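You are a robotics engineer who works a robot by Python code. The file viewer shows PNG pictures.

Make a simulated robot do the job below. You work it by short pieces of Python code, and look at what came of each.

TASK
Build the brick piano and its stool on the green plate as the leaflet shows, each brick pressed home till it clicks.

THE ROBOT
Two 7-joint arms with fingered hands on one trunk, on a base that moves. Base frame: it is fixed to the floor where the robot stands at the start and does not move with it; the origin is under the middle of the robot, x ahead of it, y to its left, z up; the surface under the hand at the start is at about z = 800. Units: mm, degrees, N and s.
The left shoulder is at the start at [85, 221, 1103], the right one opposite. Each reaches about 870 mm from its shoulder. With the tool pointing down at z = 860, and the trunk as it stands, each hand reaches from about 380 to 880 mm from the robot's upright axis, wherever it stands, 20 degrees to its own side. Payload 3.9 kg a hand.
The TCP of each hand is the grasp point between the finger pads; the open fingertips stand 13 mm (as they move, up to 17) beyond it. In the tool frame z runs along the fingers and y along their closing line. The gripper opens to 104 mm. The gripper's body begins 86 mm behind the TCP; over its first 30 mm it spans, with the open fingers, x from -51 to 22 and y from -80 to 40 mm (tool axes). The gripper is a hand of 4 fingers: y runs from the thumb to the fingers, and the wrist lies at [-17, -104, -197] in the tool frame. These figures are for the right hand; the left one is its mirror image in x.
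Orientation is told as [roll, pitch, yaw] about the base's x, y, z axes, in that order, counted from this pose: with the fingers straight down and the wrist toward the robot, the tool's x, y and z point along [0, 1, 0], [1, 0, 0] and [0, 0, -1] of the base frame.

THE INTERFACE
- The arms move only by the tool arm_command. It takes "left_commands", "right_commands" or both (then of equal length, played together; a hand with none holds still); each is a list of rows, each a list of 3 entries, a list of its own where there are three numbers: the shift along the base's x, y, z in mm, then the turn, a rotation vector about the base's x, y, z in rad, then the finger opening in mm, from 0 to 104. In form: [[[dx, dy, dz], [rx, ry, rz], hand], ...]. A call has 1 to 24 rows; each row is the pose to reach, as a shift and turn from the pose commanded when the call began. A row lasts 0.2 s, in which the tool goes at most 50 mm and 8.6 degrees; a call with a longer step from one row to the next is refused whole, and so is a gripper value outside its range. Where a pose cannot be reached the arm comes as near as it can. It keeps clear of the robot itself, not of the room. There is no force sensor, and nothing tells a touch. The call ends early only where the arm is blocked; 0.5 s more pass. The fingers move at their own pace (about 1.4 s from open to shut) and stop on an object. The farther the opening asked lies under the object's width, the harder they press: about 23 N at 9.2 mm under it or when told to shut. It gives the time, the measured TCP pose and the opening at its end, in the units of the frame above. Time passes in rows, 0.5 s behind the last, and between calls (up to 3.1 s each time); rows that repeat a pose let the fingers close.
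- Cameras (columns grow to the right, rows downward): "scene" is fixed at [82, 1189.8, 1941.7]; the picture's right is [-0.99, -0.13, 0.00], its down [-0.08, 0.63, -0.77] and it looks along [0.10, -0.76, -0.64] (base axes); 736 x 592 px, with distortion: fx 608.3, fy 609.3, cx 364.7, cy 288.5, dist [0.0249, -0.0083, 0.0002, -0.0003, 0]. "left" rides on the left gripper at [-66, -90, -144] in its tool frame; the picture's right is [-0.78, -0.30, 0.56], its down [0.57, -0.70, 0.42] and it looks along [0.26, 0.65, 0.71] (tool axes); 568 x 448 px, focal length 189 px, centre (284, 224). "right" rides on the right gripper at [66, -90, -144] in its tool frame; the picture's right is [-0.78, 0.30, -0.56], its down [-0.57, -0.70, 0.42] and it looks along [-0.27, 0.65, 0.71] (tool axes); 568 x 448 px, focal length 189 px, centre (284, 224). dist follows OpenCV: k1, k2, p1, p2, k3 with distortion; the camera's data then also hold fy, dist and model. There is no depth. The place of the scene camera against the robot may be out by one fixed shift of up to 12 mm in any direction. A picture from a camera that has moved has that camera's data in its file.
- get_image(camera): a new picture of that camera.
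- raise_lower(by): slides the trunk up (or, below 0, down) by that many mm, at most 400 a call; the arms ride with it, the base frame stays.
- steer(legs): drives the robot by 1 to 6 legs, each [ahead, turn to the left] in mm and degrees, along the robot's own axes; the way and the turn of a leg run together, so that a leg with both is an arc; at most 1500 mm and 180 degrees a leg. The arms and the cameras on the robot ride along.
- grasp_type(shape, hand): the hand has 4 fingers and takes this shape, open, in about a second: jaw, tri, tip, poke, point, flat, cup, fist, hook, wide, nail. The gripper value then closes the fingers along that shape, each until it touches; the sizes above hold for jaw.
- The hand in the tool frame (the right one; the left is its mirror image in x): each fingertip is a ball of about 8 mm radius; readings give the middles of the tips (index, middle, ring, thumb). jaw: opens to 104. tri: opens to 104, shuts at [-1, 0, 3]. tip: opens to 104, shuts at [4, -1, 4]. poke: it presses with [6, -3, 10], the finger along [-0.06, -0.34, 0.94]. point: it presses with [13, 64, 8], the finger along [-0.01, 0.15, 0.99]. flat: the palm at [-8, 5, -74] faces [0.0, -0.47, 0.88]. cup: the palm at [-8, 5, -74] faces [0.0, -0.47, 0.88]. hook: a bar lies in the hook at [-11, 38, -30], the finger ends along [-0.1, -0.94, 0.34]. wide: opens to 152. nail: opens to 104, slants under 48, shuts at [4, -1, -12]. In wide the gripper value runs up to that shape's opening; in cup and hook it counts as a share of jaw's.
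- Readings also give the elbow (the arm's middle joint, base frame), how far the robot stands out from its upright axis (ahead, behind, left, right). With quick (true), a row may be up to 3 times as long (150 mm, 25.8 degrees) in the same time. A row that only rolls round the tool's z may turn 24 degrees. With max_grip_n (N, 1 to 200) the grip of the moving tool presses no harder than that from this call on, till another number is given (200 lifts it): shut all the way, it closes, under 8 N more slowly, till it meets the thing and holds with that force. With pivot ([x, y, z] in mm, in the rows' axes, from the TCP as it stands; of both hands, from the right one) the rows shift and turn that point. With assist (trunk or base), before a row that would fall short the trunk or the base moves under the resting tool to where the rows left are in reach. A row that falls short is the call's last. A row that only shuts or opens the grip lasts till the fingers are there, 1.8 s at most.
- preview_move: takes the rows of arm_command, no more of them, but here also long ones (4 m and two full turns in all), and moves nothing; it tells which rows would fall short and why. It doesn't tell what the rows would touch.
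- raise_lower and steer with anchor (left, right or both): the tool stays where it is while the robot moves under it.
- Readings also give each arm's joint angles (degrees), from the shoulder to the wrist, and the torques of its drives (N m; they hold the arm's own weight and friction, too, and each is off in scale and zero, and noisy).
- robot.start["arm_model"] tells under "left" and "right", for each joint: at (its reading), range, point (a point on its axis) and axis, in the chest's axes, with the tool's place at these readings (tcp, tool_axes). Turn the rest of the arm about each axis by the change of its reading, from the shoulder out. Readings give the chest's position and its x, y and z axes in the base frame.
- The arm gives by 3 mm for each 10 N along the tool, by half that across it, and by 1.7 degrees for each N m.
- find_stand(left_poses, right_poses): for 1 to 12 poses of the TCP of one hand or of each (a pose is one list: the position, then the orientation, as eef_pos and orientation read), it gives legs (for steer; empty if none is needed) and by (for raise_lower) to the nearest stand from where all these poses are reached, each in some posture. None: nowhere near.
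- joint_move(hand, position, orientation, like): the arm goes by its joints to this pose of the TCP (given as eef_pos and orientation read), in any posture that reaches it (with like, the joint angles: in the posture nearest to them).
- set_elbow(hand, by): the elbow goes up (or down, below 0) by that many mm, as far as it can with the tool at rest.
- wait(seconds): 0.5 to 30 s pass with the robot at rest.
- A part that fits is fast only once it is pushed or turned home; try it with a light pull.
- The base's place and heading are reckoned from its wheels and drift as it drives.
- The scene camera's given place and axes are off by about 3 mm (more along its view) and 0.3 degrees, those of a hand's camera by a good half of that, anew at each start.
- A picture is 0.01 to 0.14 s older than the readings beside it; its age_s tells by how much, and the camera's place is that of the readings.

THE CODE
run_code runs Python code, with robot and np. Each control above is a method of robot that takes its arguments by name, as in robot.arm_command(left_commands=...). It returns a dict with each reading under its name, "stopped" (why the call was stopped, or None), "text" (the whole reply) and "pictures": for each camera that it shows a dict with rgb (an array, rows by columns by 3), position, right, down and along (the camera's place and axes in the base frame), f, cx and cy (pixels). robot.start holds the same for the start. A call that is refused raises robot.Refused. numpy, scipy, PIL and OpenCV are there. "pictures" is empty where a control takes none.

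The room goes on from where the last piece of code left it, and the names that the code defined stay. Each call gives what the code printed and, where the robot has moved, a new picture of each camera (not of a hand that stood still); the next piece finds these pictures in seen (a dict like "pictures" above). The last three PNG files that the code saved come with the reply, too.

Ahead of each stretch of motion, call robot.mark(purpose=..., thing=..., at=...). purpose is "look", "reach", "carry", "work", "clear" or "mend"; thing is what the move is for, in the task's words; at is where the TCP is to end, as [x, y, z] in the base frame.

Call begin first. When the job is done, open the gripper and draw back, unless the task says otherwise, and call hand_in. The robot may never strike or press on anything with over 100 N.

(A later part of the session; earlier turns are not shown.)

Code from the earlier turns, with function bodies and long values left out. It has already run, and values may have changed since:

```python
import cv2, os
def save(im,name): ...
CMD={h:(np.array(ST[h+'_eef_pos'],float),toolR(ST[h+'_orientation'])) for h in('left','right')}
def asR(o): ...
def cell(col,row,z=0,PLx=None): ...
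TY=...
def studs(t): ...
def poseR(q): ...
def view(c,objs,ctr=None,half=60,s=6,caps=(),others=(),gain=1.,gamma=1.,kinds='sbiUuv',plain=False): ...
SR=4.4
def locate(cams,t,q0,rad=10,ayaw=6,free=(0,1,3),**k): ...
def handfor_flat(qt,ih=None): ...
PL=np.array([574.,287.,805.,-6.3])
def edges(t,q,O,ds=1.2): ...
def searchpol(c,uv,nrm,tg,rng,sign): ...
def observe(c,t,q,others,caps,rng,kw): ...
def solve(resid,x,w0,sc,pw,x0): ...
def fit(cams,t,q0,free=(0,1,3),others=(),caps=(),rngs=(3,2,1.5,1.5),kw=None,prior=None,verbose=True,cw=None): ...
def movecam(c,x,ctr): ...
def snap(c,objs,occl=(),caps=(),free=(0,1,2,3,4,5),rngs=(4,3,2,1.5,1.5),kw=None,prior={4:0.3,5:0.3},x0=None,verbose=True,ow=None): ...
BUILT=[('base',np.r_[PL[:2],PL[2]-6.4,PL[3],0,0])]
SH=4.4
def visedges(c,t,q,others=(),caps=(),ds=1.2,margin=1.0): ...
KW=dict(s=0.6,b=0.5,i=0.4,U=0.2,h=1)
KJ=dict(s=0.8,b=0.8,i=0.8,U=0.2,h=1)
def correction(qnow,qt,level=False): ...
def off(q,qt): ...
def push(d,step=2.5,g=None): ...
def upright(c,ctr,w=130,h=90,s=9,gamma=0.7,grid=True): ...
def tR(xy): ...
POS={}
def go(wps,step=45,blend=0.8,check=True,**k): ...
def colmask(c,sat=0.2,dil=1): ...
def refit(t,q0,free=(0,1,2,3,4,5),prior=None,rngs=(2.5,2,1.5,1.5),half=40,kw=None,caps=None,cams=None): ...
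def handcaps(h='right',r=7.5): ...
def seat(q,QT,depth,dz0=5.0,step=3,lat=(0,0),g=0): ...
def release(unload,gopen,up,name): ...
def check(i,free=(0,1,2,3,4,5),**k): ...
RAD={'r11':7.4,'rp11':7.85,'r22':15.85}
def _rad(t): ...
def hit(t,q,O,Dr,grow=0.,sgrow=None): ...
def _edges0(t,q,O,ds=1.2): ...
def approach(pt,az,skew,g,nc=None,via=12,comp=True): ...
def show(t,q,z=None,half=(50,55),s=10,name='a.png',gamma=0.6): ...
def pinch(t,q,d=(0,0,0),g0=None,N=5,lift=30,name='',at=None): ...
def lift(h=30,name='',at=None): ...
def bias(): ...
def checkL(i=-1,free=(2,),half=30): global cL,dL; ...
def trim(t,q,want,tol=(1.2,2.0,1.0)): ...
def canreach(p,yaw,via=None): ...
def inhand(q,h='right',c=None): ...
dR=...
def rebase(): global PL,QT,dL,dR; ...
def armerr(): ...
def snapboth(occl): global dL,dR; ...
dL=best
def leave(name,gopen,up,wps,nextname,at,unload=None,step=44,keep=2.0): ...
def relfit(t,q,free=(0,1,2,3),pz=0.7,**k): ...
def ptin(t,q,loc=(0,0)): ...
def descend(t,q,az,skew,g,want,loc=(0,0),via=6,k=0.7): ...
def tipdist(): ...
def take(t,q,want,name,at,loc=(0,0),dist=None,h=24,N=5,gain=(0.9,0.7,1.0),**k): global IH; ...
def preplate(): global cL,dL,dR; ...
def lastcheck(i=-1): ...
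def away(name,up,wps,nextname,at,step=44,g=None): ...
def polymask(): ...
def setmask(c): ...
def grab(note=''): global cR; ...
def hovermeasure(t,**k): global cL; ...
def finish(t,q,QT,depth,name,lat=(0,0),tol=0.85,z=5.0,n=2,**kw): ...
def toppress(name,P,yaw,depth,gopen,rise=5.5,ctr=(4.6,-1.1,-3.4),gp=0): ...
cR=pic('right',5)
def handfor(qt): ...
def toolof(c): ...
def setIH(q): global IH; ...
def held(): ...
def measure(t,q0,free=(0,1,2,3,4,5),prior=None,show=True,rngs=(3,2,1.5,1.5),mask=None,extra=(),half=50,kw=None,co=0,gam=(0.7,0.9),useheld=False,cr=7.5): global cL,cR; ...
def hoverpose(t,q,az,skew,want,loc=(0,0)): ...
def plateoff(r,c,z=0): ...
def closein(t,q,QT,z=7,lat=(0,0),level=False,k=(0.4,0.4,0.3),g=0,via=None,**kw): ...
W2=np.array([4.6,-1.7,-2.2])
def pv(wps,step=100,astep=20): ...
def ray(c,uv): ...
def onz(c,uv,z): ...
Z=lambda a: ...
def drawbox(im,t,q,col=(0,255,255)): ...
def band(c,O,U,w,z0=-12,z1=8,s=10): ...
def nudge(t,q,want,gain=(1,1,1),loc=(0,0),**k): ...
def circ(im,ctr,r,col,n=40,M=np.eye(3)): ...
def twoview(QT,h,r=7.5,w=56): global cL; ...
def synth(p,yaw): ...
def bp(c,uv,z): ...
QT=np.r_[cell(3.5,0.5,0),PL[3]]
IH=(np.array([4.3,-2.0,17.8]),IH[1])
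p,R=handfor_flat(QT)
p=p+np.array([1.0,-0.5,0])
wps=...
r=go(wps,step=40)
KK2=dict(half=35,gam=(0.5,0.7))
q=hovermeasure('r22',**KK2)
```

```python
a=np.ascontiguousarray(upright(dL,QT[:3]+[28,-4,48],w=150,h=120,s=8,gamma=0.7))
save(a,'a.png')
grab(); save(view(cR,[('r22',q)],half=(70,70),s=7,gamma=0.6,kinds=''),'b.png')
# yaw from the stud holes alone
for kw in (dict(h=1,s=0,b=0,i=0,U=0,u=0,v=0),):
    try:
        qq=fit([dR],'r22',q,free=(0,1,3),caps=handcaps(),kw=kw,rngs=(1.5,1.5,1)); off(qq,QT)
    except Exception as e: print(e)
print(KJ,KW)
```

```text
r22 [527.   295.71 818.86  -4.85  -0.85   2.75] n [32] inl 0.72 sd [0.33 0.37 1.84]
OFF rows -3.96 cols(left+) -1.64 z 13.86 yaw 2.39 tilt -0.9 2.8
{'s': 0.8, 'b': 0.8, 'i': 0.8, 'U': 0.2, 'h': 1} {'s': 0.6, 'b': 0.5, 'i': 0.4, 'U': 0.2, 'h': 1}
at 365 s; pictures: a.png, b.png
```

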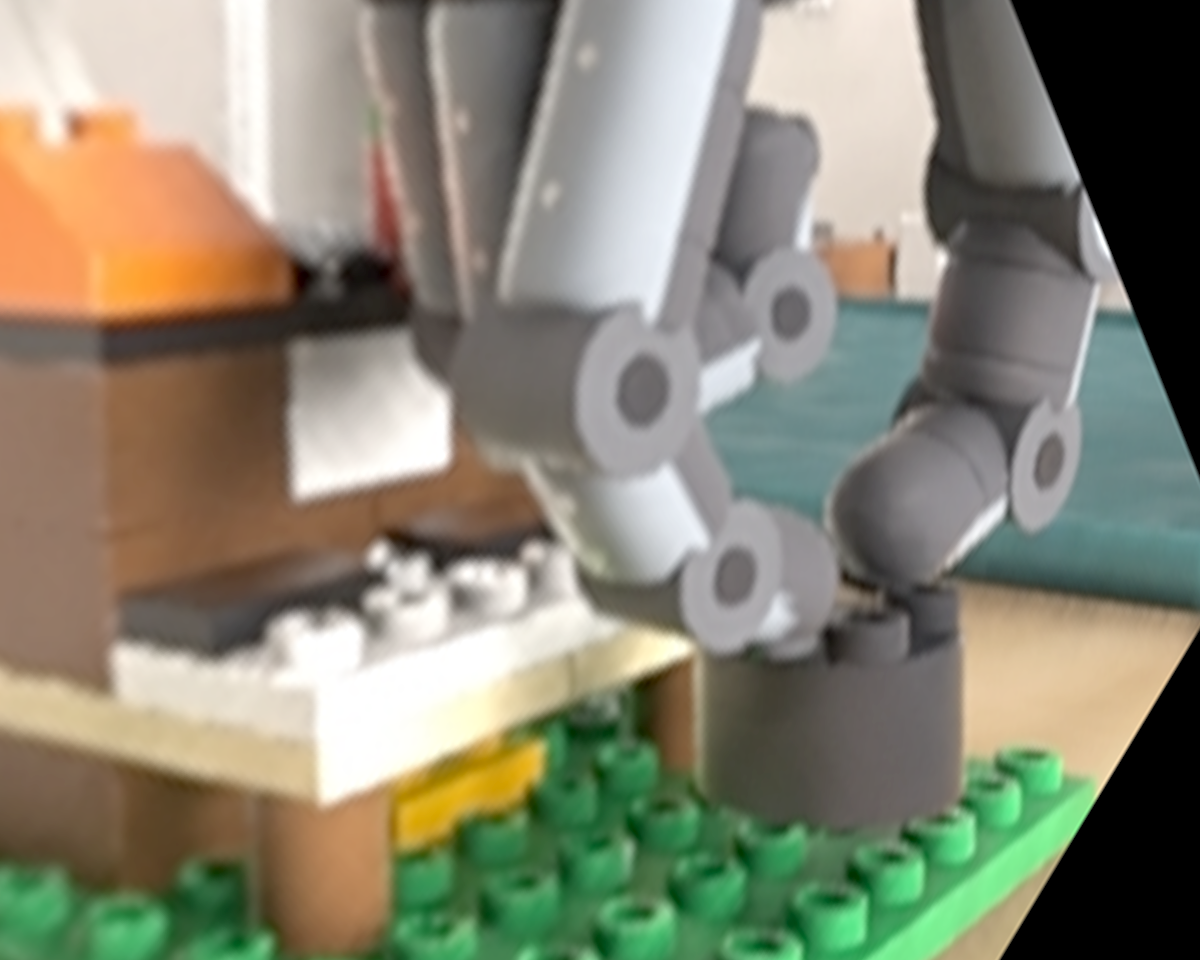

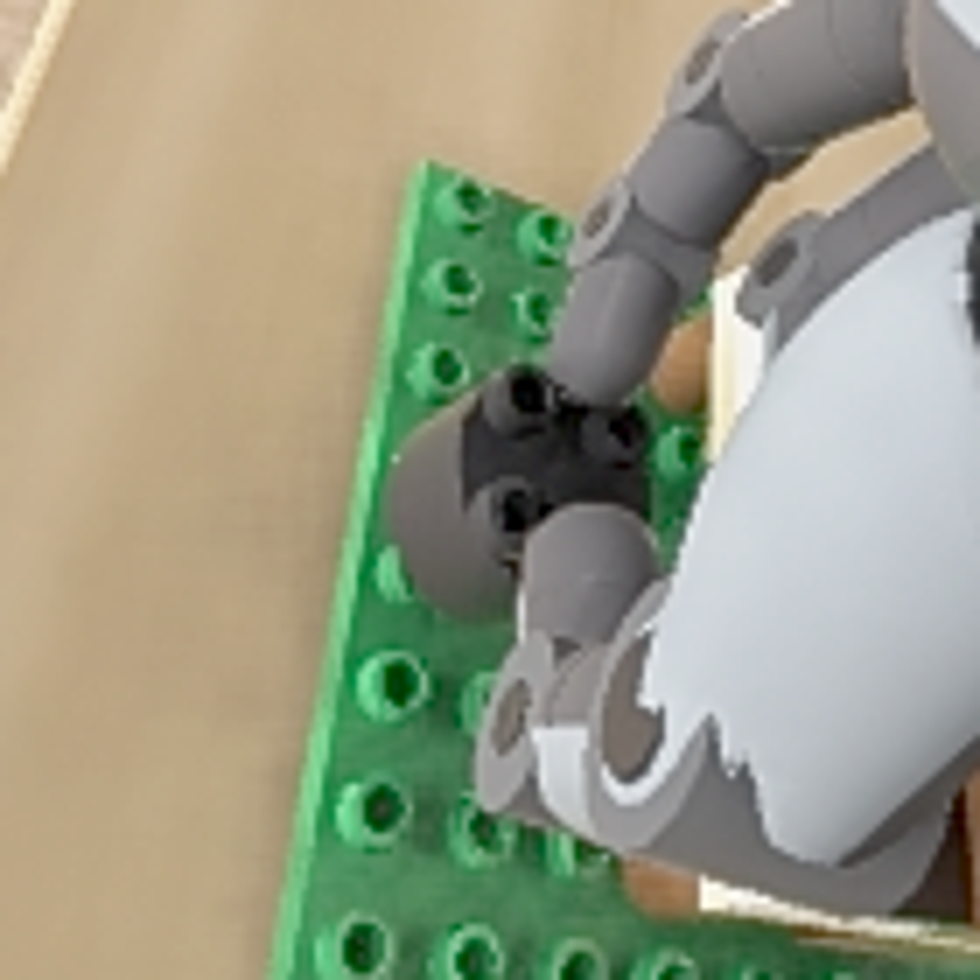

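```python
setIH(q)
q,d=closein('r22',q,QT,z=6.5,k=(0.3,0.3,0.2),**KK2)
```

```text
right at [538.2 297.1 831.1] [0.2, 0.0, 64.6] w 12.7 err [-2.56 -0.15  1.44] [ 0.09  0.18 -0.05] t 365.6
snap [-2.54  0.04 -0.66 -0.29  0.03 -0.  ] n 307 inl 0.96 sd [0.3  0.15 0.4  0.14 0.12 0.13]
snap [-1.22 -1.08 -1.89 -0.08  0.01 -0.15] n 1550 inl 0.84 sd [0.15 0.18 0.09 0.1  0.09 0.09]
r22 [530.85 297.75 811.6   -6.4   -0.18   2.08] n [104, 86] inl 0.74 sd [0.2  0.33 0.25 1.78 0.96 0.8 ]
OFF rows -0.39 cols(left+) 0.87 z 6.60 yaw 0.84 tilt -0.2 2.1
armerr [-2.3   0.05  1.37]
at 366 s; pictures: scene, right, a.png
```

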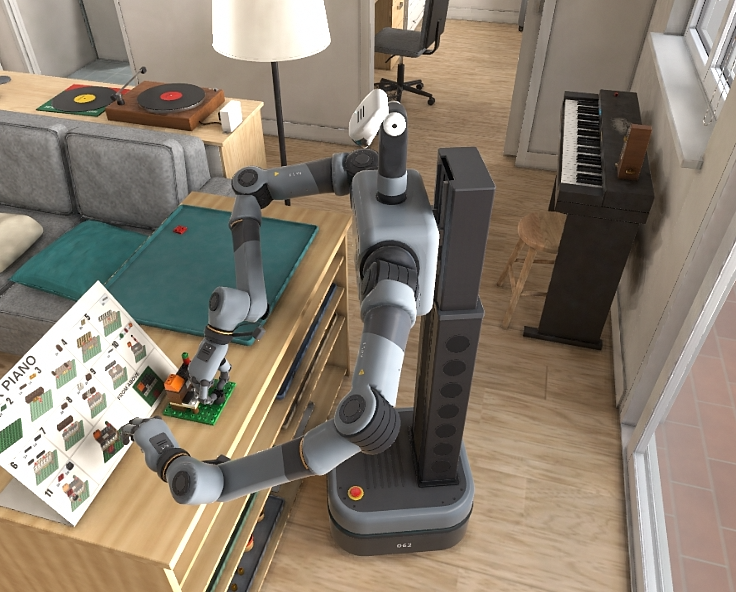

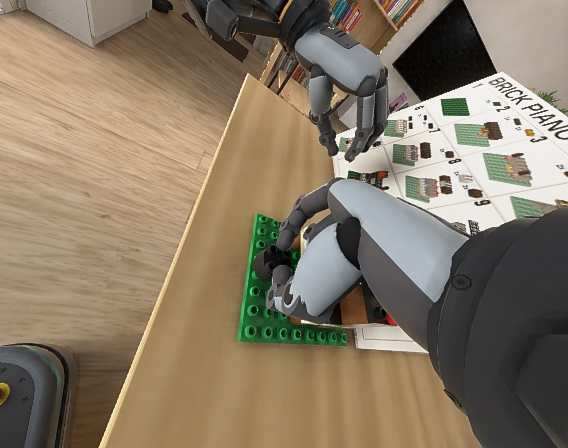

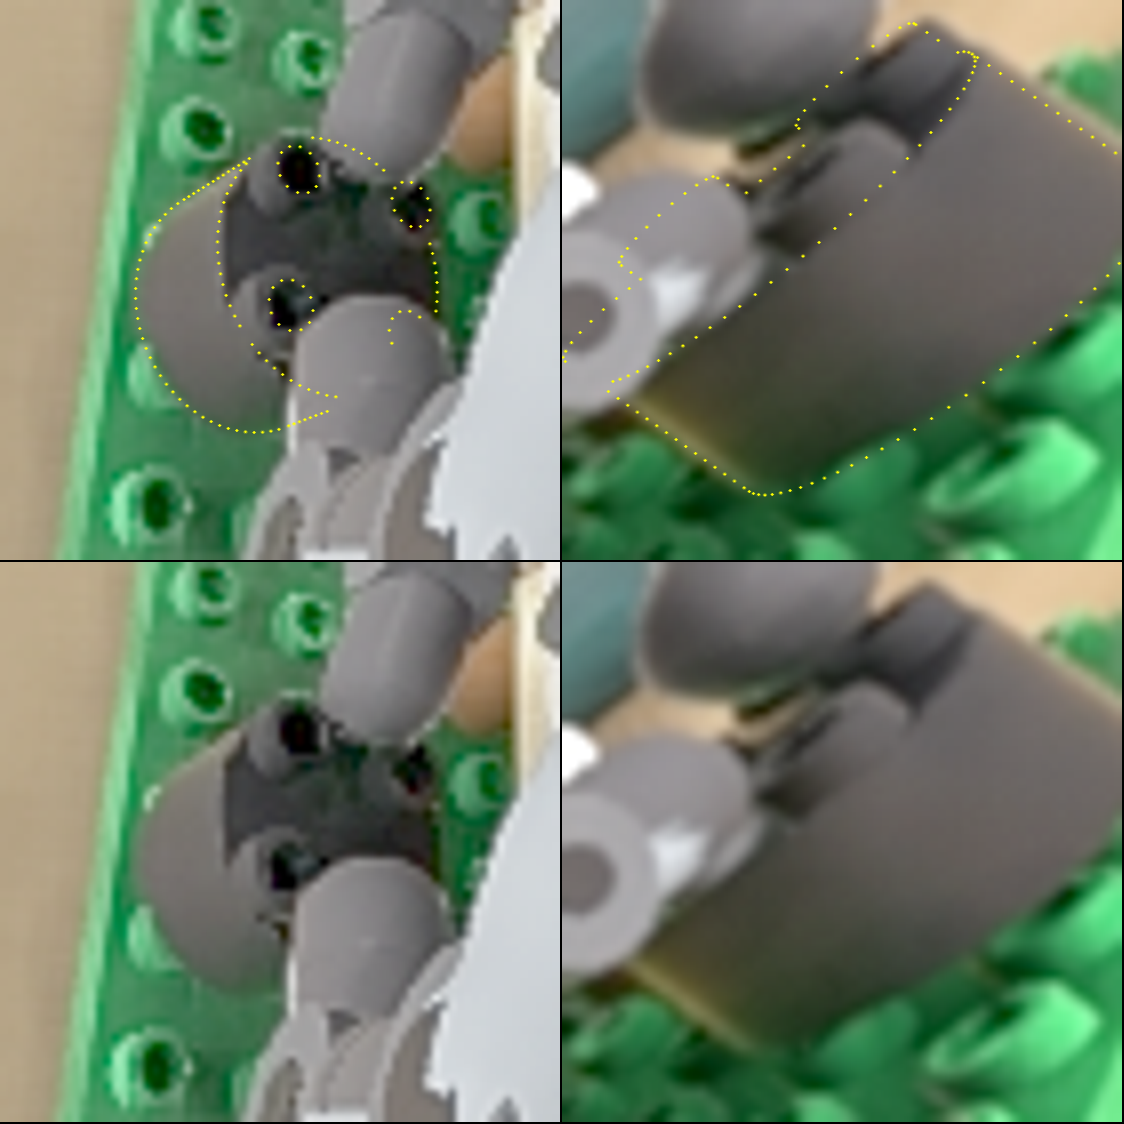

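```python
q=finish('r22',q,QT,16,"black round brick",tol=1.0,**KK2)
save(upright(dL,QT[:3]+[20,-4,25],w=120,h=90,s=10,gamma=0.6),'b.png')
```

```text
right at [537.6 296.6 820.8] [0.2, -0.6, 64.1] w 16.3 err [-3.43  0.36 13.74] [ 0.63 -0.08  0.29] t 367.4
[[8.2, 13.0, -12.5], [-11.1, -3.2, -55.3], [-30.4, -6.2, -62.7], [-1.5, -18.4, -13.9]] [8.56, 1.25, 1.42, -1.5, 0.45, -0.54, -0.22]
snap [-1.88  0.47 -0.51 -0.36 -0.   -0.03] n 181 inl 0.91 sd [0.32 0.19 0.41 0.16 0.12 0.13]
snap [-1.81  0.48 -0.57 -0.08 -0.   -0.09] n 1567 inl 0.81 sd [0.15 0.18 0.09 0.1  0.08 0.09]
r22 [531.28 297.25 804.54  -6.96   0.39   0.66] n [91, 68] inl 0.70 sd [0.21 0.4  0.25 1.67 1.03 0.81]
OFF rows 0.10 cols(left+) 0.43 z -0.46 yaw 0.28 tilt 0.4 0.7
at 367 s; pictures: scene, right, a.png, b.png
```

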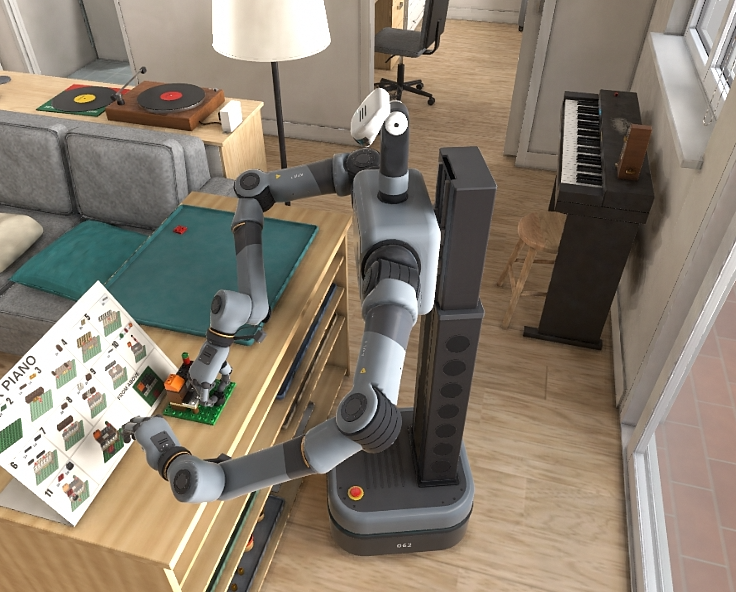

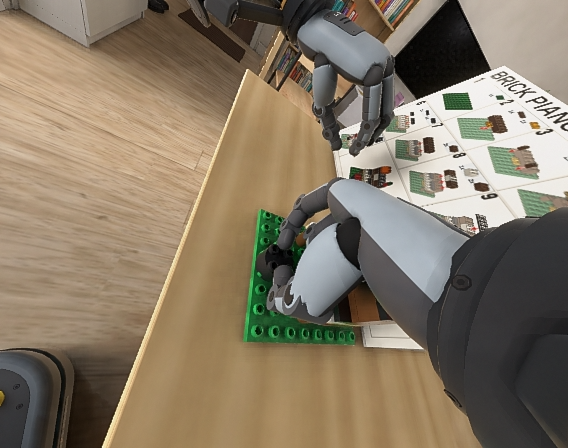

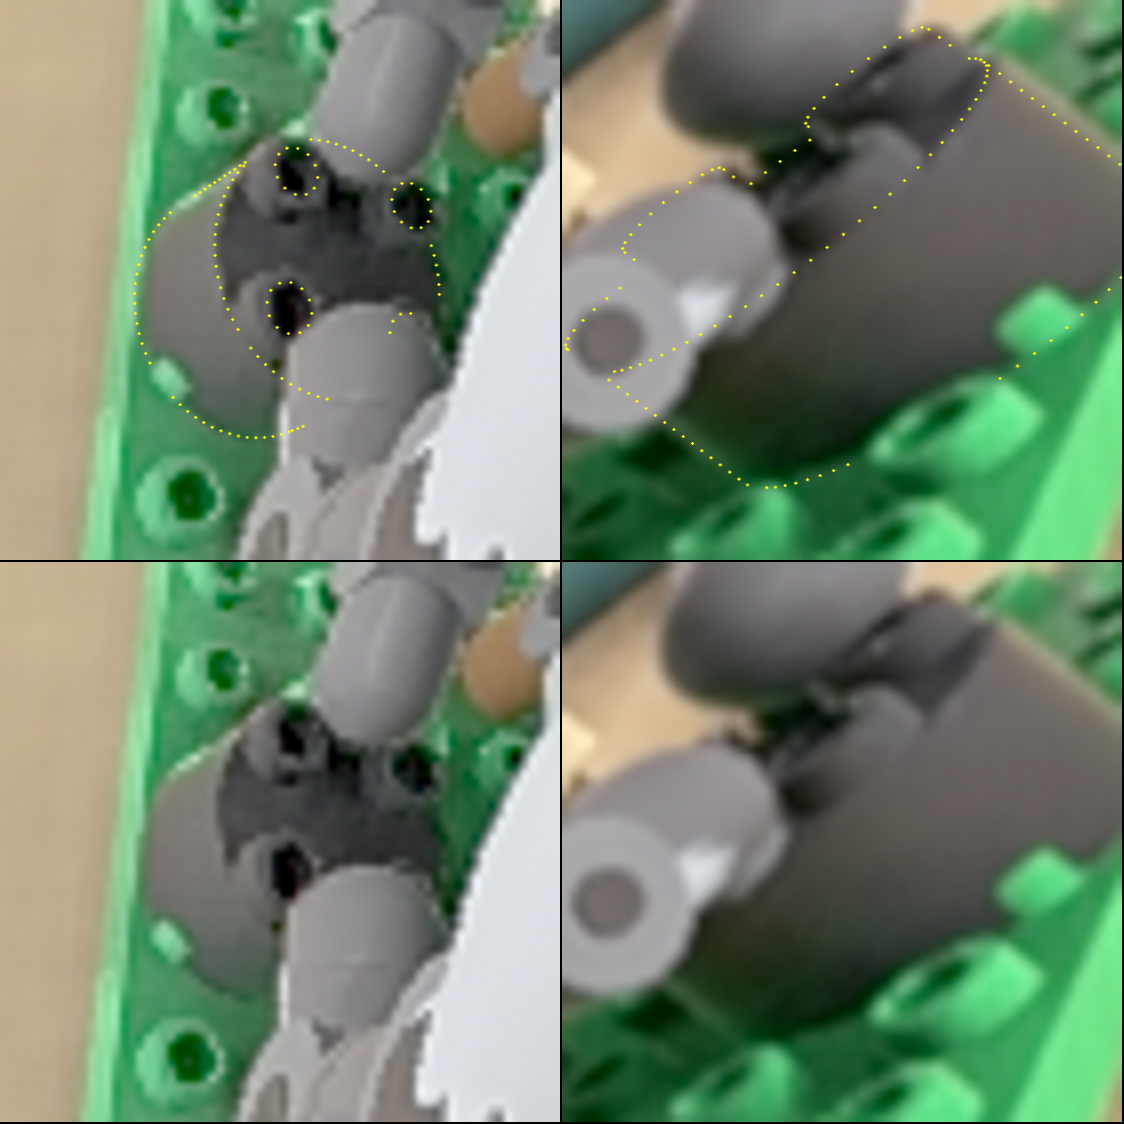

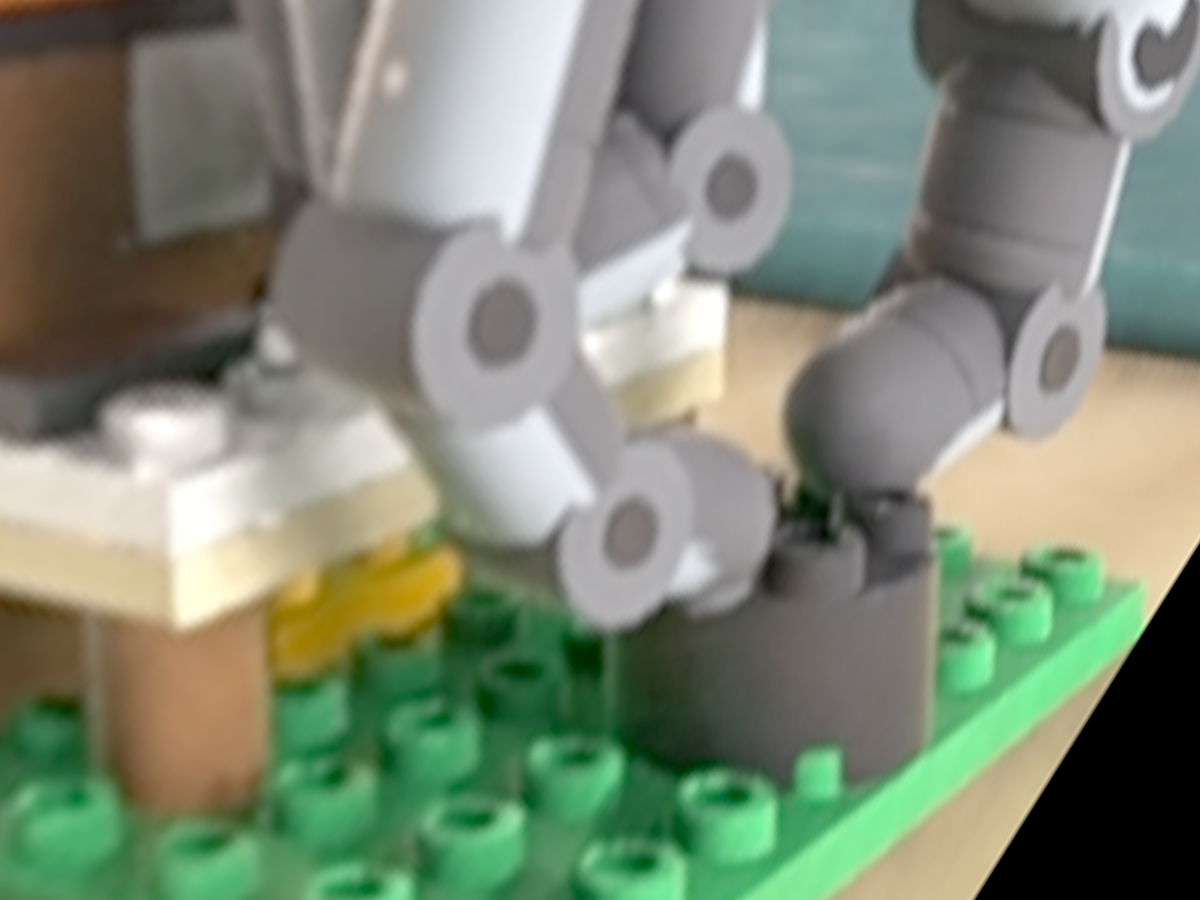

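```python
BUILT.append(('r22',np.r_[QT,0,0]))
p,R=hoverpose('p22',POS['red'],POS['red'][3]+90,16.3,W2); print(p,POS['red'])
p0=CMD['right'][0].copy(); p0[2]=0; R0_=CMD['right'][1]
wps=[(p0+plateoff(-8,-25,850),R0_,28),(p0+plateoff(-8,-110,868),R0_,28),(np.array([590,60,875.]),R0_,28),(p+[-40,55,48],R,28),(p+[0,0,14],R,28)]
t=pv([(p0+[0,0,838],R0_,28)]+wps+[(p,R,28),(p+[0,0,30],R,0),(np.array([590,60,875.]),R0_,0),(p0+plateoff(-8,-110,868),R0_,0),(p0+[0,0,828],R0_,0)]); print(t)
assert t.startswith('every')
r=leave("black round brick",26,15,wps,"red seat plate",p,keep=3); assert r is not None
MASKMODE='gray'
grab(); q=locate([cR],'p22',POS['red'],9,8,caps=handcaps()); q=relfit('p22',q)
show('p22',q,half=(40,45),s=10); print(ptin('p22',q))
preplate()
```

```text
[ 878.74 -367.86  811.2 ] [ 873.98 -366.69  807.    -17.7     0.      0.  ]
right hand would fall short: row 9 (row 9: the arm is stretched; short by 17.0 mm and 0.0 degrees; another posture of the arm reaches the last pose; with assist the robot looks for a place from which the rows are in reach)
Traceback (most recent call last):
  File "code201", line 6, in <module>
    assert t.startswith('every')
           ~~~~~~~~~~~~^^^^^^^^^
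AssertionError
at 367 s; pictures: scene
```

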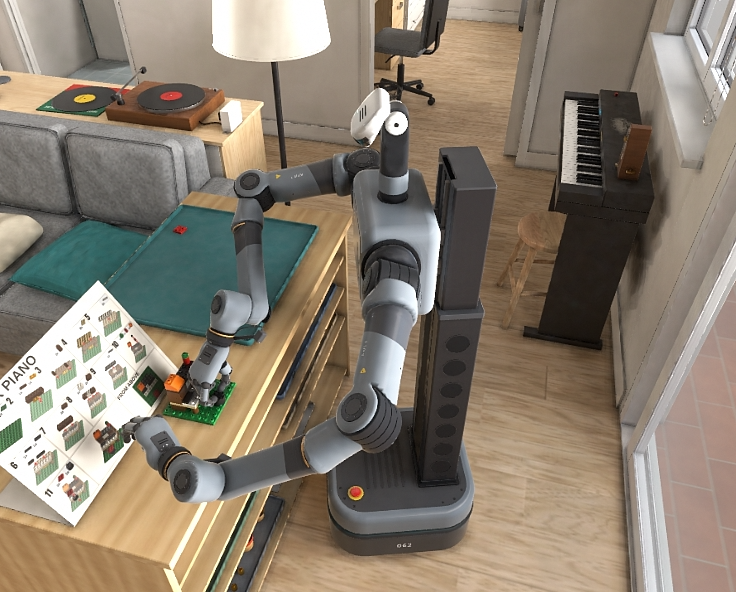

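```python
p,R=hoverpose('p22',POS['red'],POS['red'][3],16.3,W2); print(p)
for mid in ([(np.array([590,60,875.]),R0_,28)],[(np.array([610,60,875.]),asR(58),28)],[(np.array([640,60,875.]),asR(58),28),(np.array([760,-170,870.]),asR(10),28)]):
    wps=[(p0+plateoff(-8,-25,850),R0_,28),(p0+plateoff(-8,-110,868),R0_,28)]+mid+[(p+[-25,35,45],R,28),(p+[0,0,14],R,28)]
    t=pv([(p0+[0,0,838],R0_,28)]+wps+[(p-[0,0,3],R,28),(p+[0,0,30],R,0)]+mid[::-1]+[(p0+plateoff(-8,-110,868),R0_,0),(p0+[0,0,828],R0_,0)]); print(t)
```

```text
[ 872.82 -371.46  811.2 ]
every row is in reach
every row is in reach
every row is in reach
at 367 s; pictures: scene
```

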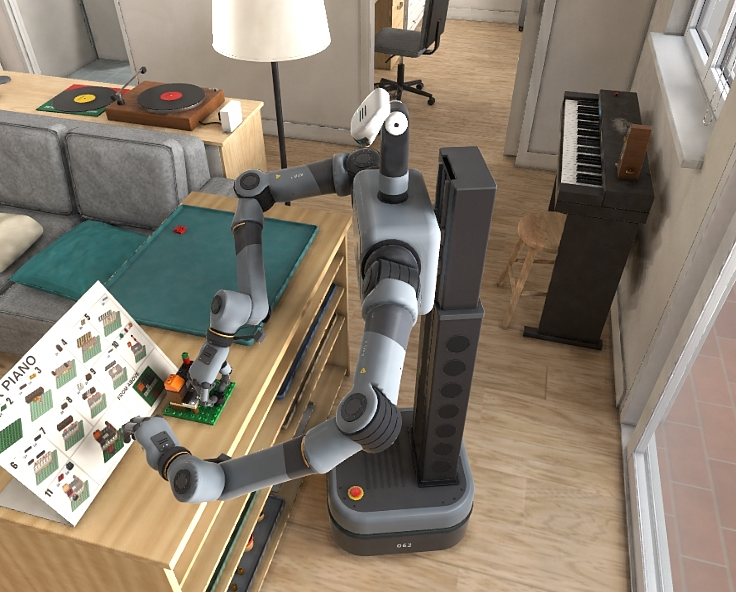

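```python
mid=[(np.array([610,60,875.]),asR(58),28)]
wps=[(p0+plateoff(-8,-25,850),R0_,28),(p0+plateoff(-8,-110,868),R0_,28)]+mid+[(p+[-25,35,45],R,28),(p+[0,0,14],R,28)]
r=leave("black round brick",26,15,wps,"red seat plate",p,keep=3); assert r is not None
MASKMODE='gray'
grab(); q=locate([cR],'p22',POS['red'],9,8,caps=handcaps()); q=relfit('p22',q)
show('p22',q,half=(40,45),s=10); print(ptin('p22',q))
preplate()
```

```text
right at [539.5 296.4 838. ] [0.3, 0.0, 64.1] w 26.7 err [-1.53  0.16  1.2 ] [0.13 0.27 0.29] t 369.5
right at [ 871.  -371.3  824. ] [-0.1, 0.3, -33.7] w 27.8 err [-1.82  0.16 -1.2 ] [0.08 0.3  0.31] t 374.1
[[9.3, 21.4, -12.2], [-10.9, -2.5, -46.8], [-29.7, -7.3, -54.4], [1.0, -22.3, -12.5]] [69.0, 74.7, -97.7, 76.2, 58.8, -45.5, 85.6]
p22 [ 873.77 -373.18  807.    -17.28    0.      0.  ] n [123] inl 0.97 sd [0.23 0.24 1.21]
p22 [ 873.78 -373.17  807.    -17.28    0.      0.  ] n [123] inl 0.97 sd [0.26 0.38 0.46 1.21]
[-0.8   3.91 12.43]
snap [-3.68 -1.   -0.58 -0.09 -0.01  0.01] n 2014 inl 0.80 sd [0.11 0.17 0.07 0.08 0.07 0.07]
PL [580.93 290.79 805.    -7.25]
at 374 s; pictures: scene, right, a.png
```

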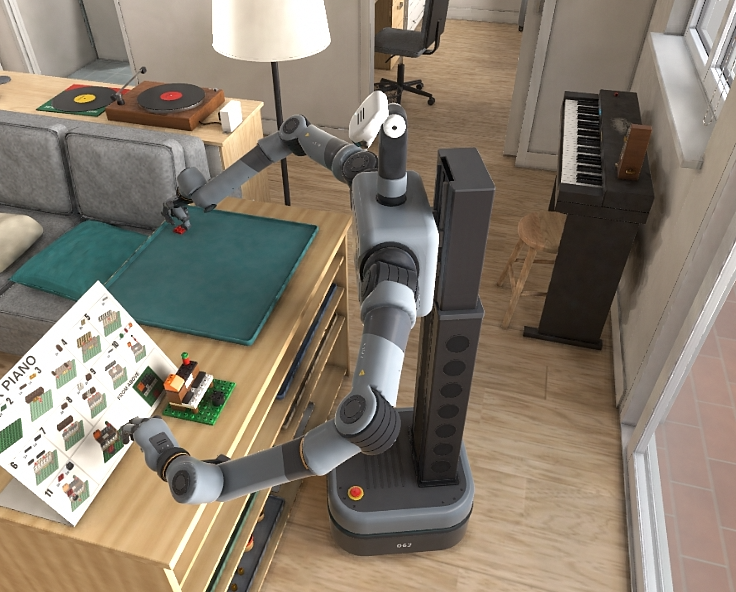

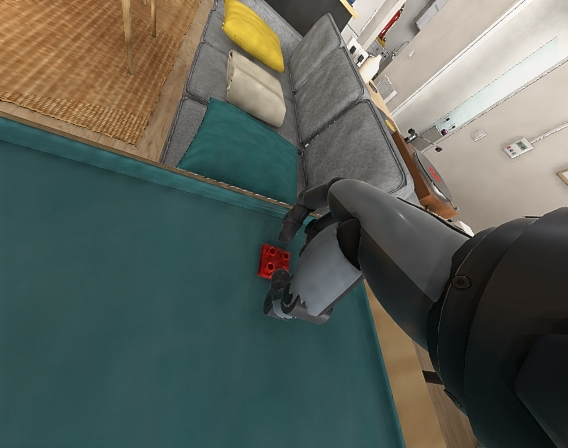

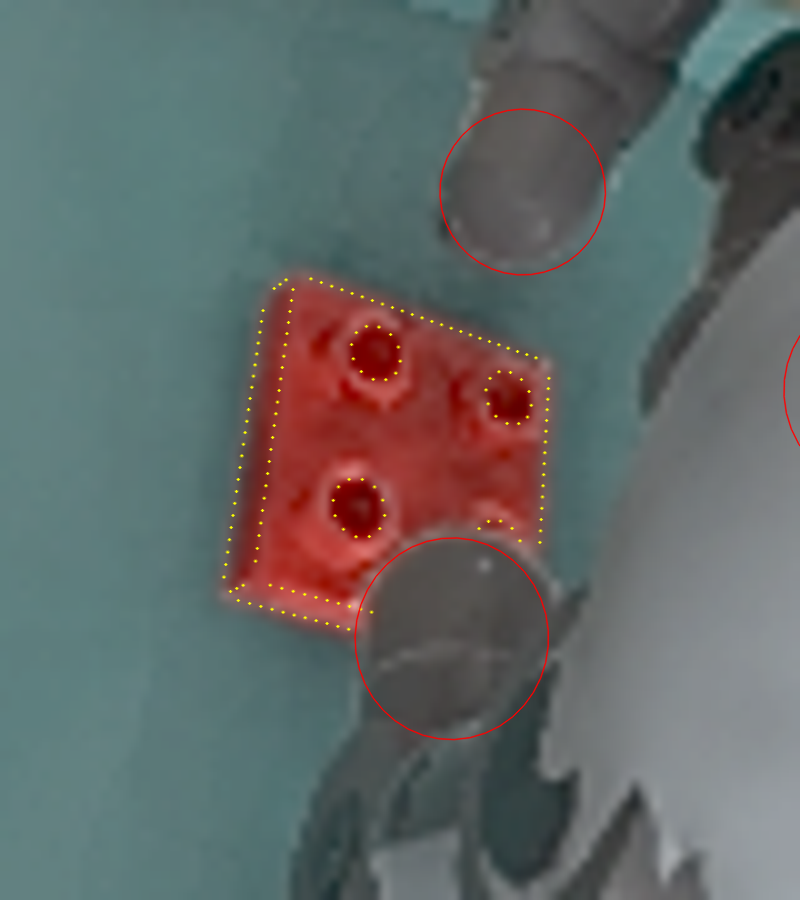

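```python
q=descend('p22',q,q[3],16.3,28,W2,via=7,k=0.4)
show('p22',q,half=(40,45),s=10)
QT=np.r_[cell(3.5,0.5,19.2),PL[3]]; print(QT)
```

```text
right at [ 872.  -379.4  811.1] [-0.3, 0.1, -33.6] w 27.8 err [-1.71 -0.61  0.66] [-0.19  0.25 -0.02] t 375.2
[[9.3, 21.4, -12.2], [-10.9, -2.5, -46.8], [-29.7, -7.3, -54.4], [1.0, -22.3, -12.5]]
p22 [ 873.12 -372.77  806.95  -18.49    0.      0.  ] n [119] inl 0.89 sd [0.26 0.38 0.45 1.13]
top point in hand [ 5.15 -3.12 -2.18] want [ 4.6 -1.7 -2.2] armerr [-1.28 -0.3   0.71]
[533.32 296.85 824.2   -7.25]
at 375 s; pictures: scene, right, a.png
```

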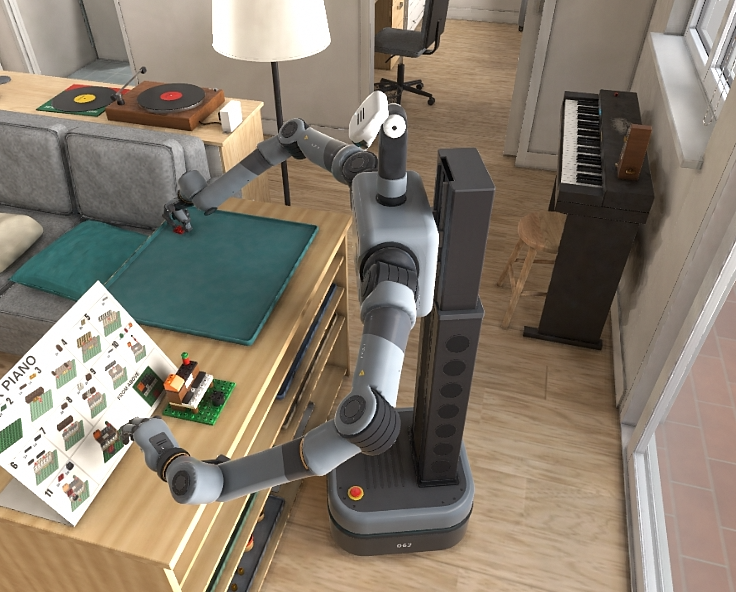

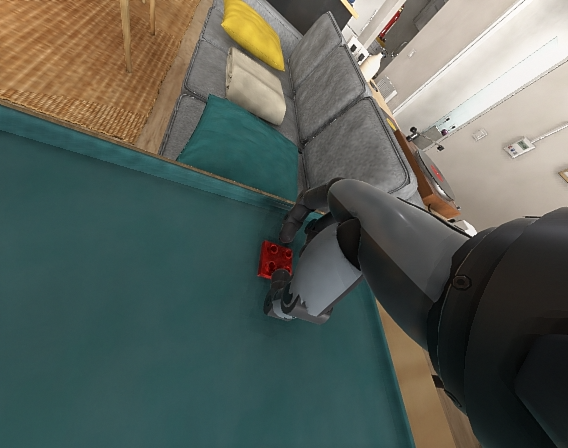

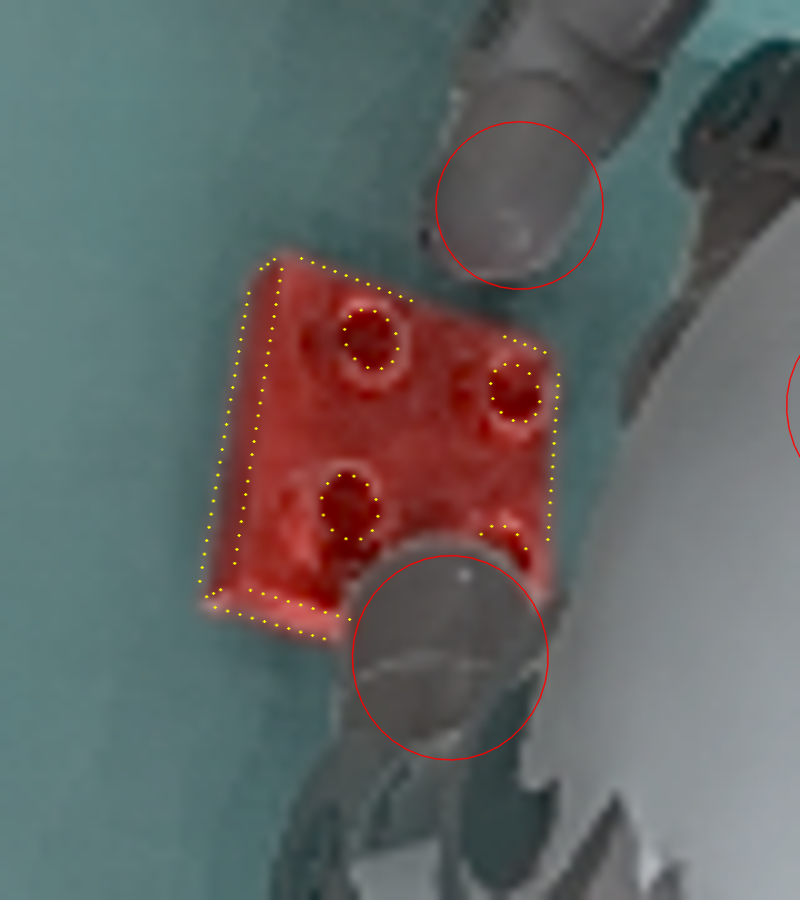

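```python
q=take('p22',q,W2,"red seat plate",QT[:3]+[5,0,3],dist=(30,38),gain=(0.8,0.5,0.5),h=24)
show('p22',q,half=(40,45),s=10)
```

```text
trim [-0.35  0.76 -0.01]
right at [ 872.6 -377.8  810.7] [-0.3, 0.1, -33.6] w 16.3 err [-0.76  0.23  0.27] [-0.19  0.25 -0.02] t 376.5
[[7.5, 14.1, -11.9], [-11.1, -2.3, -47.7], [-29.7, -6.7, -55.6], [-0.6, -17.6, -12.9]] [15.29, 7.61, 7.45, -2.76, -1.04, 0.07, 0.09]
tip distance 32.7
p22 [ 874.37 -374.26  806.93  -18.32   -0.      0.03] n [107] inl 0.94 sd [0.31 0.41 0.45 1.36 0.63 0.64]
top point in hand [ 4.02 -0.86 -1.06]
right at [ 872.7 -378.2  834.9] [-0.2, 0.1, -33.6] w 14.4 err [-0.66 -0.17  0.47] [-0.11  0.19 -0.02] t 377.6
[[7.4, 13.5, -11.3], [-11.4, -2.8, -52.8], [-29.7, -5.4, -60.6], [-0.6, -17.6, -12.9]]
tip distance 32.1
p22 [ 873.03 -373.15  829.55  -17.36    1.27    2.14] n [110] inl 0.87 sd [0.53 0.64 0.64 1.6  2.19 2.57]
top point in hand [ 3.61 -0.94 -0.58]
at 378 s; pictures: scene, right, a.png
```

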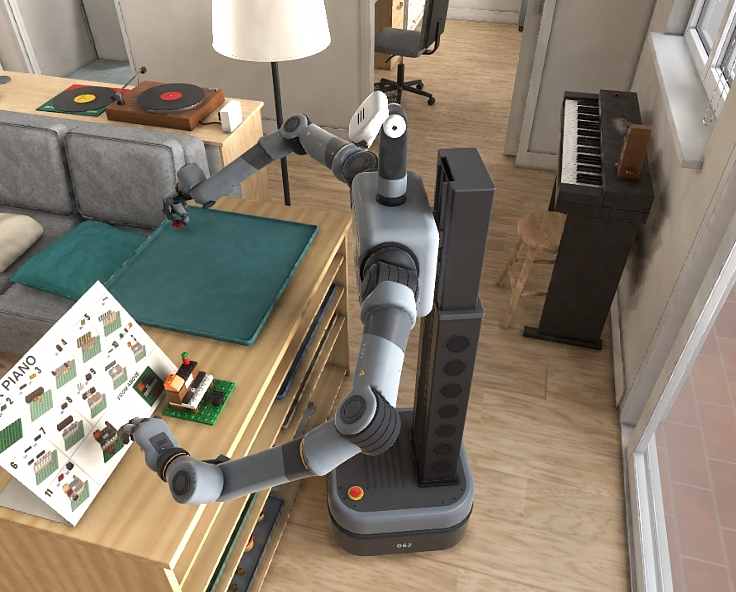

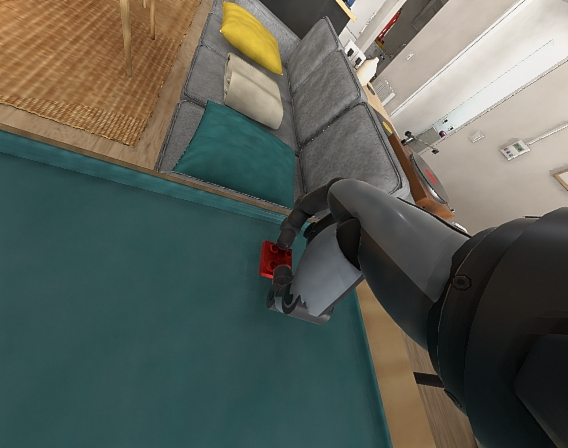

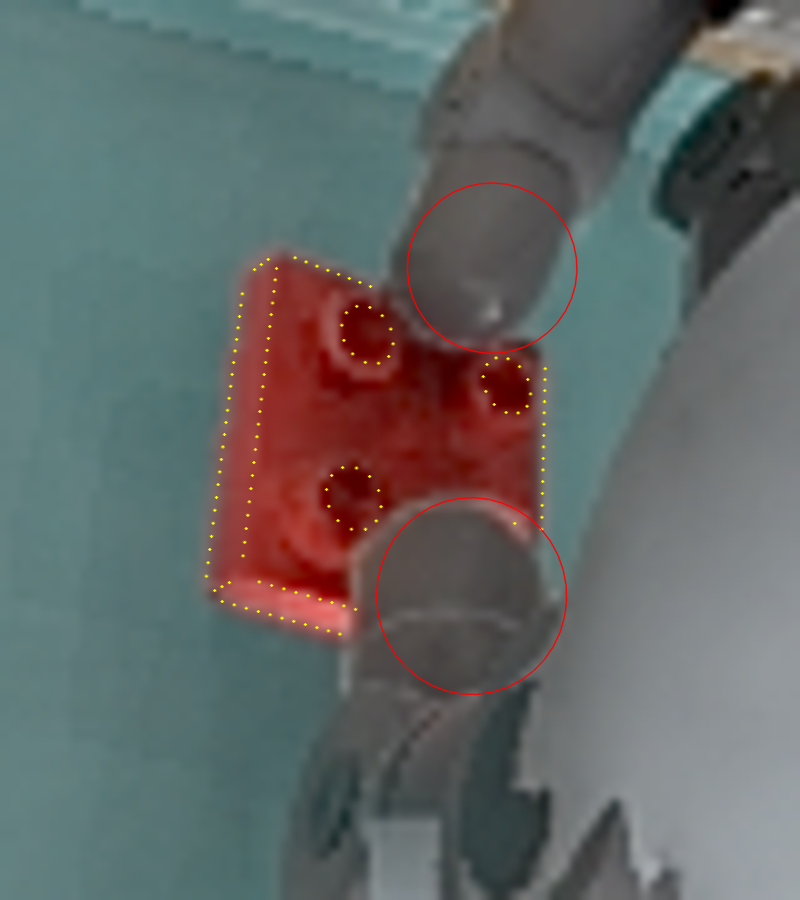

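```python
q[3]=-17.6-90; q[4:]=0; IH=inhand(q); IH=(np.array([4.2,-1.6,4.6]),IH[1])
p,R=handfor_flat(QT); p=p+np.array([3.0,0.0,0]); print(p,R[:,1])
wps=[(np.array([850,-340,860.]),asR(-28),0),(np.array([610,60,878.]),asR(58),0),(p+plateoff(-8,-110,40),R,0),(p+plateoff(-3,-22,21),R,0),(p+plateoff(0,0,13.5),R,0)]
r=go(wps,step=40); assert r is not None
PK=dict(half=38,gam=(0.7,0.8))
q=hovermeasure('p22',**PK)
```

```text
[540.81 296.66 828.8 ] [0.39 0.92 0.  ]
right at [541.5 297.2 844. ] [-0.1, 0.1, 66.5] w 12.8 err [0.69 0.54 1.7 ] [-0.13 -0.05 -0.25] t 382.7
[[7.5, 11.8, -12.1], [-10.6, -2.6, -54.3], [-30.2, -4.5, -62.3], [0.0, -17.4, -11.9]] [83.2, 24.8, -94.3, 101.6, 47.4, -44.4, 59.3]
snap [-0.6   0.14  0.63 -0.28  0.02 -0.02] n 313 inl 0.88 sd [0.29 0.16 0.41 0.14 0.12 0.13]
snap [-1.23 -0.3  -1.15 -0.28 -0.18  0.05] n 1779 inl 0.78 sd [0.11 0.18 0.08 0.09 0.08 0.07]
snap [-0.61  0.15  0.64 -0.28  0.02 -0.01] n 310 inl 0.89 sd [0.29 0.16 0.41 0.14 0.12 0.13]
snap [-1.19 -0.45 -1.2  -0.3  -0.2   0.04] n 1804 inl 0.82 sd [0.11 0.18 0.08 0.09 0.08 0.07]
p22 [536.22 298.3  838.44  -4.07   5.37   0.58] n [103, 94] inl 0.79 sd [0.23 0.34 0.24 1.09 0.96 0.82]
OFF rows 2.69 cols(left+) 1.81 z 14.24 yaw 3.18 tilt 5.4 0.6
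armerr [0.73 0.38 1.23]
at 383 s; pictures: scene, right, a.png
```

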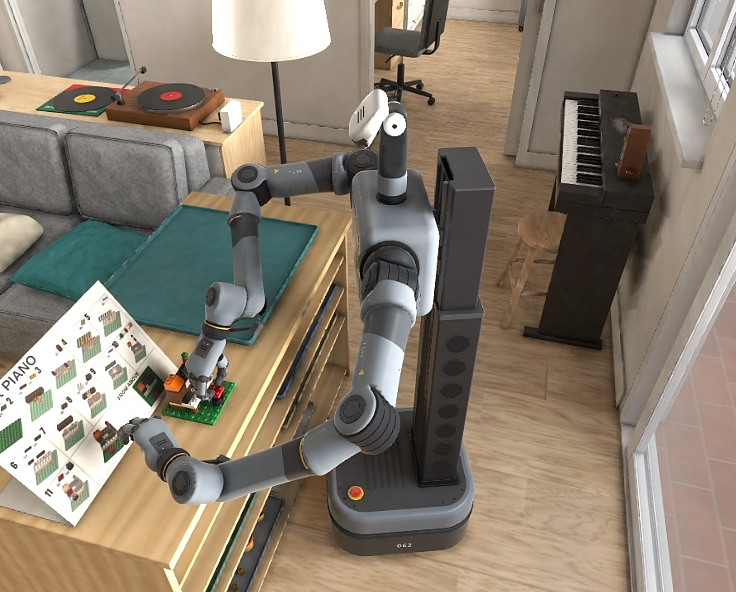

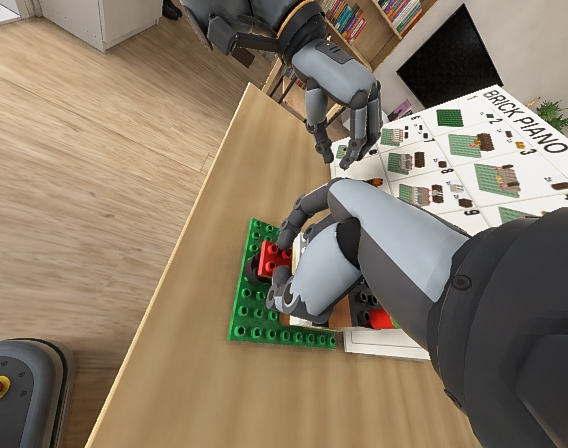

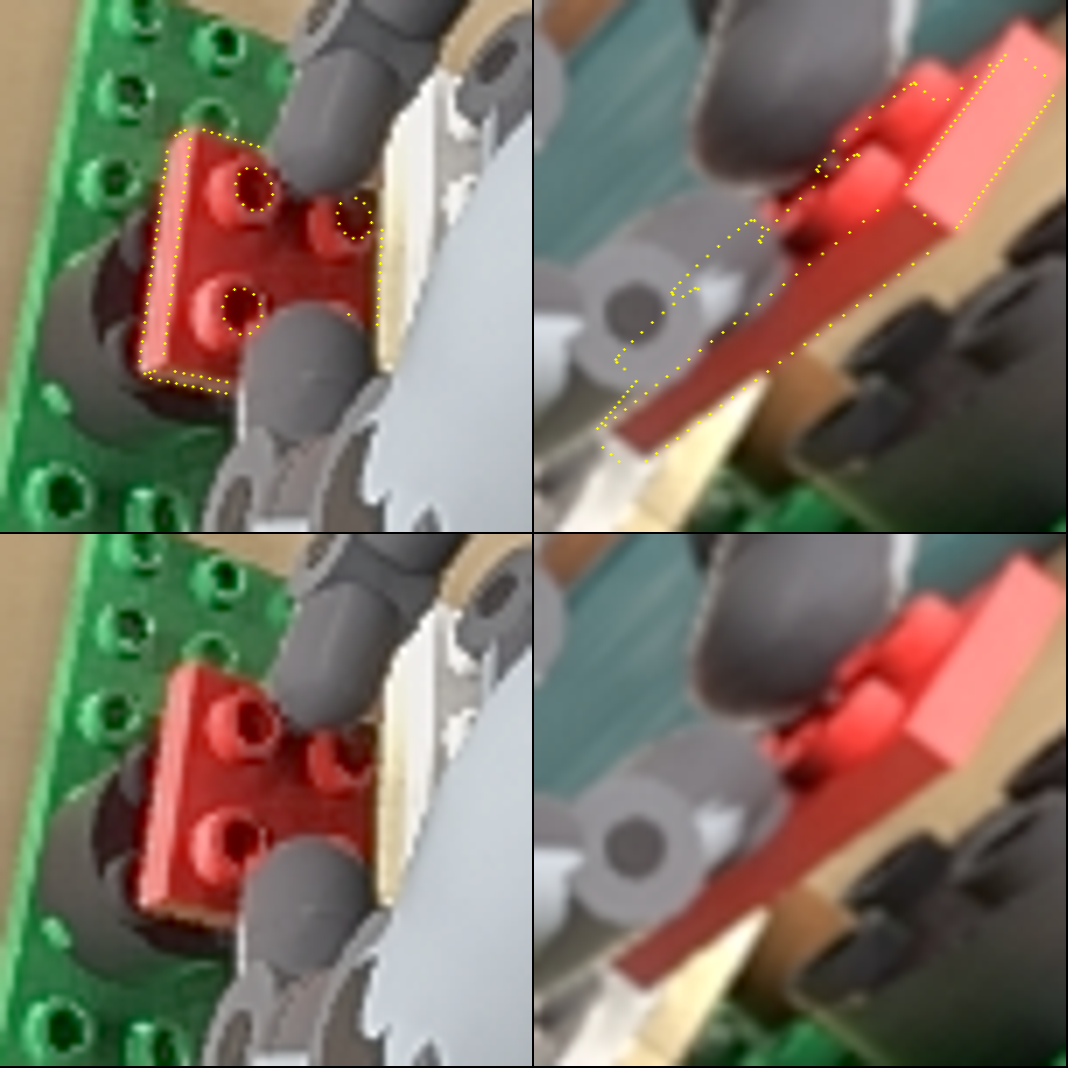

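```python
best=[]
for dy in (-3,0):
    for tx in (0,4):
        q0=q.copy(); q0[3]+=dy; q0[4]=tx; q0[:2]+=[-0.6,-0.4]
        qq=fit([dR,dL],'p22',q0,free=(0,1,2,3,4,5),caps=handcaps(),kw=KJ,others=BUILT,rngs=(5,4,3,2,1.5,1.5)); off(qq,QT); best.append(qq)
qq=best[0]
a=np.ascontiguousarray(upright(dL,QT[:3]+[0,0,10],w=70,h=50,s=14,gamma=0.8))
def drawfull(im,t,q,col):
    M=poseR(q); nx,ny,h=TY[t][1],TY[t][2],TY[t][3]
    for sx in (-1,1):
        for sy in (-1,1):
            for z in (0,h):
                P=q[:3]+M@[sx*(nx*8-0.1),sy*(ny*8-0.1),z]; u=upright.fw(P); cv2.circle(im,tuple(np.round(u).astype(int)),3,col,-1)
drawfull(a,'p22',q,(0,255,255)); drawfull(a,'p22',qq,(255,255,0))
for s_ in studs('r22'): circ(a,BUILT[-1][1][:3]+poseR(BUILT[-1][1])@[s_[0],s_[1],19.2+SH],SR,(0,255,0))
save(a,'a.png')
```

```text
p22 [536.17 298.26 838.49  -4.09   5.17   0.6 ] n [104, 94] inl 0.81 sd [0.23 0.33 0.24 1.03 0.94 0.82]
OFF rows 2.65 cols(left+) 1.76 z 14.29 yaw 3.16 tilt 5.2 0.6
p22 [536.13 298.18 838.57  -4.19   4.93   0.5 ] n [104, 94] inl 0.80 sd [0.23 0.33 0.24 1.01 0.94 0.82]
OFF rows 2.62 cols(left+) 1.68 z 14.37 yaw 3.06 tilt 4.9 0.5
p22 [536.19 298.27 838.49  -4.1    5.18   0.56] n [105, 94] inl 0.78 sd [0.24 0.33 0.24 1.06 0.98 0.82]
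OFF rows 2.67 cols(left+) 1.77 z 14.29 yaw 3.15 tilt 5.2 0.6
p22 [536.16 298.26 838.48  -4.08   5.2    0.66] n [104, 94] inl 0.82 sd [0.23 0.33 0.24 1.02 0.94 0.82]
OFF rows 2.64 cols(left+) 1.76 z 14.28 yaw 3.17 tilt 5.2 0.7
at 383 s; pictures: a.png
```

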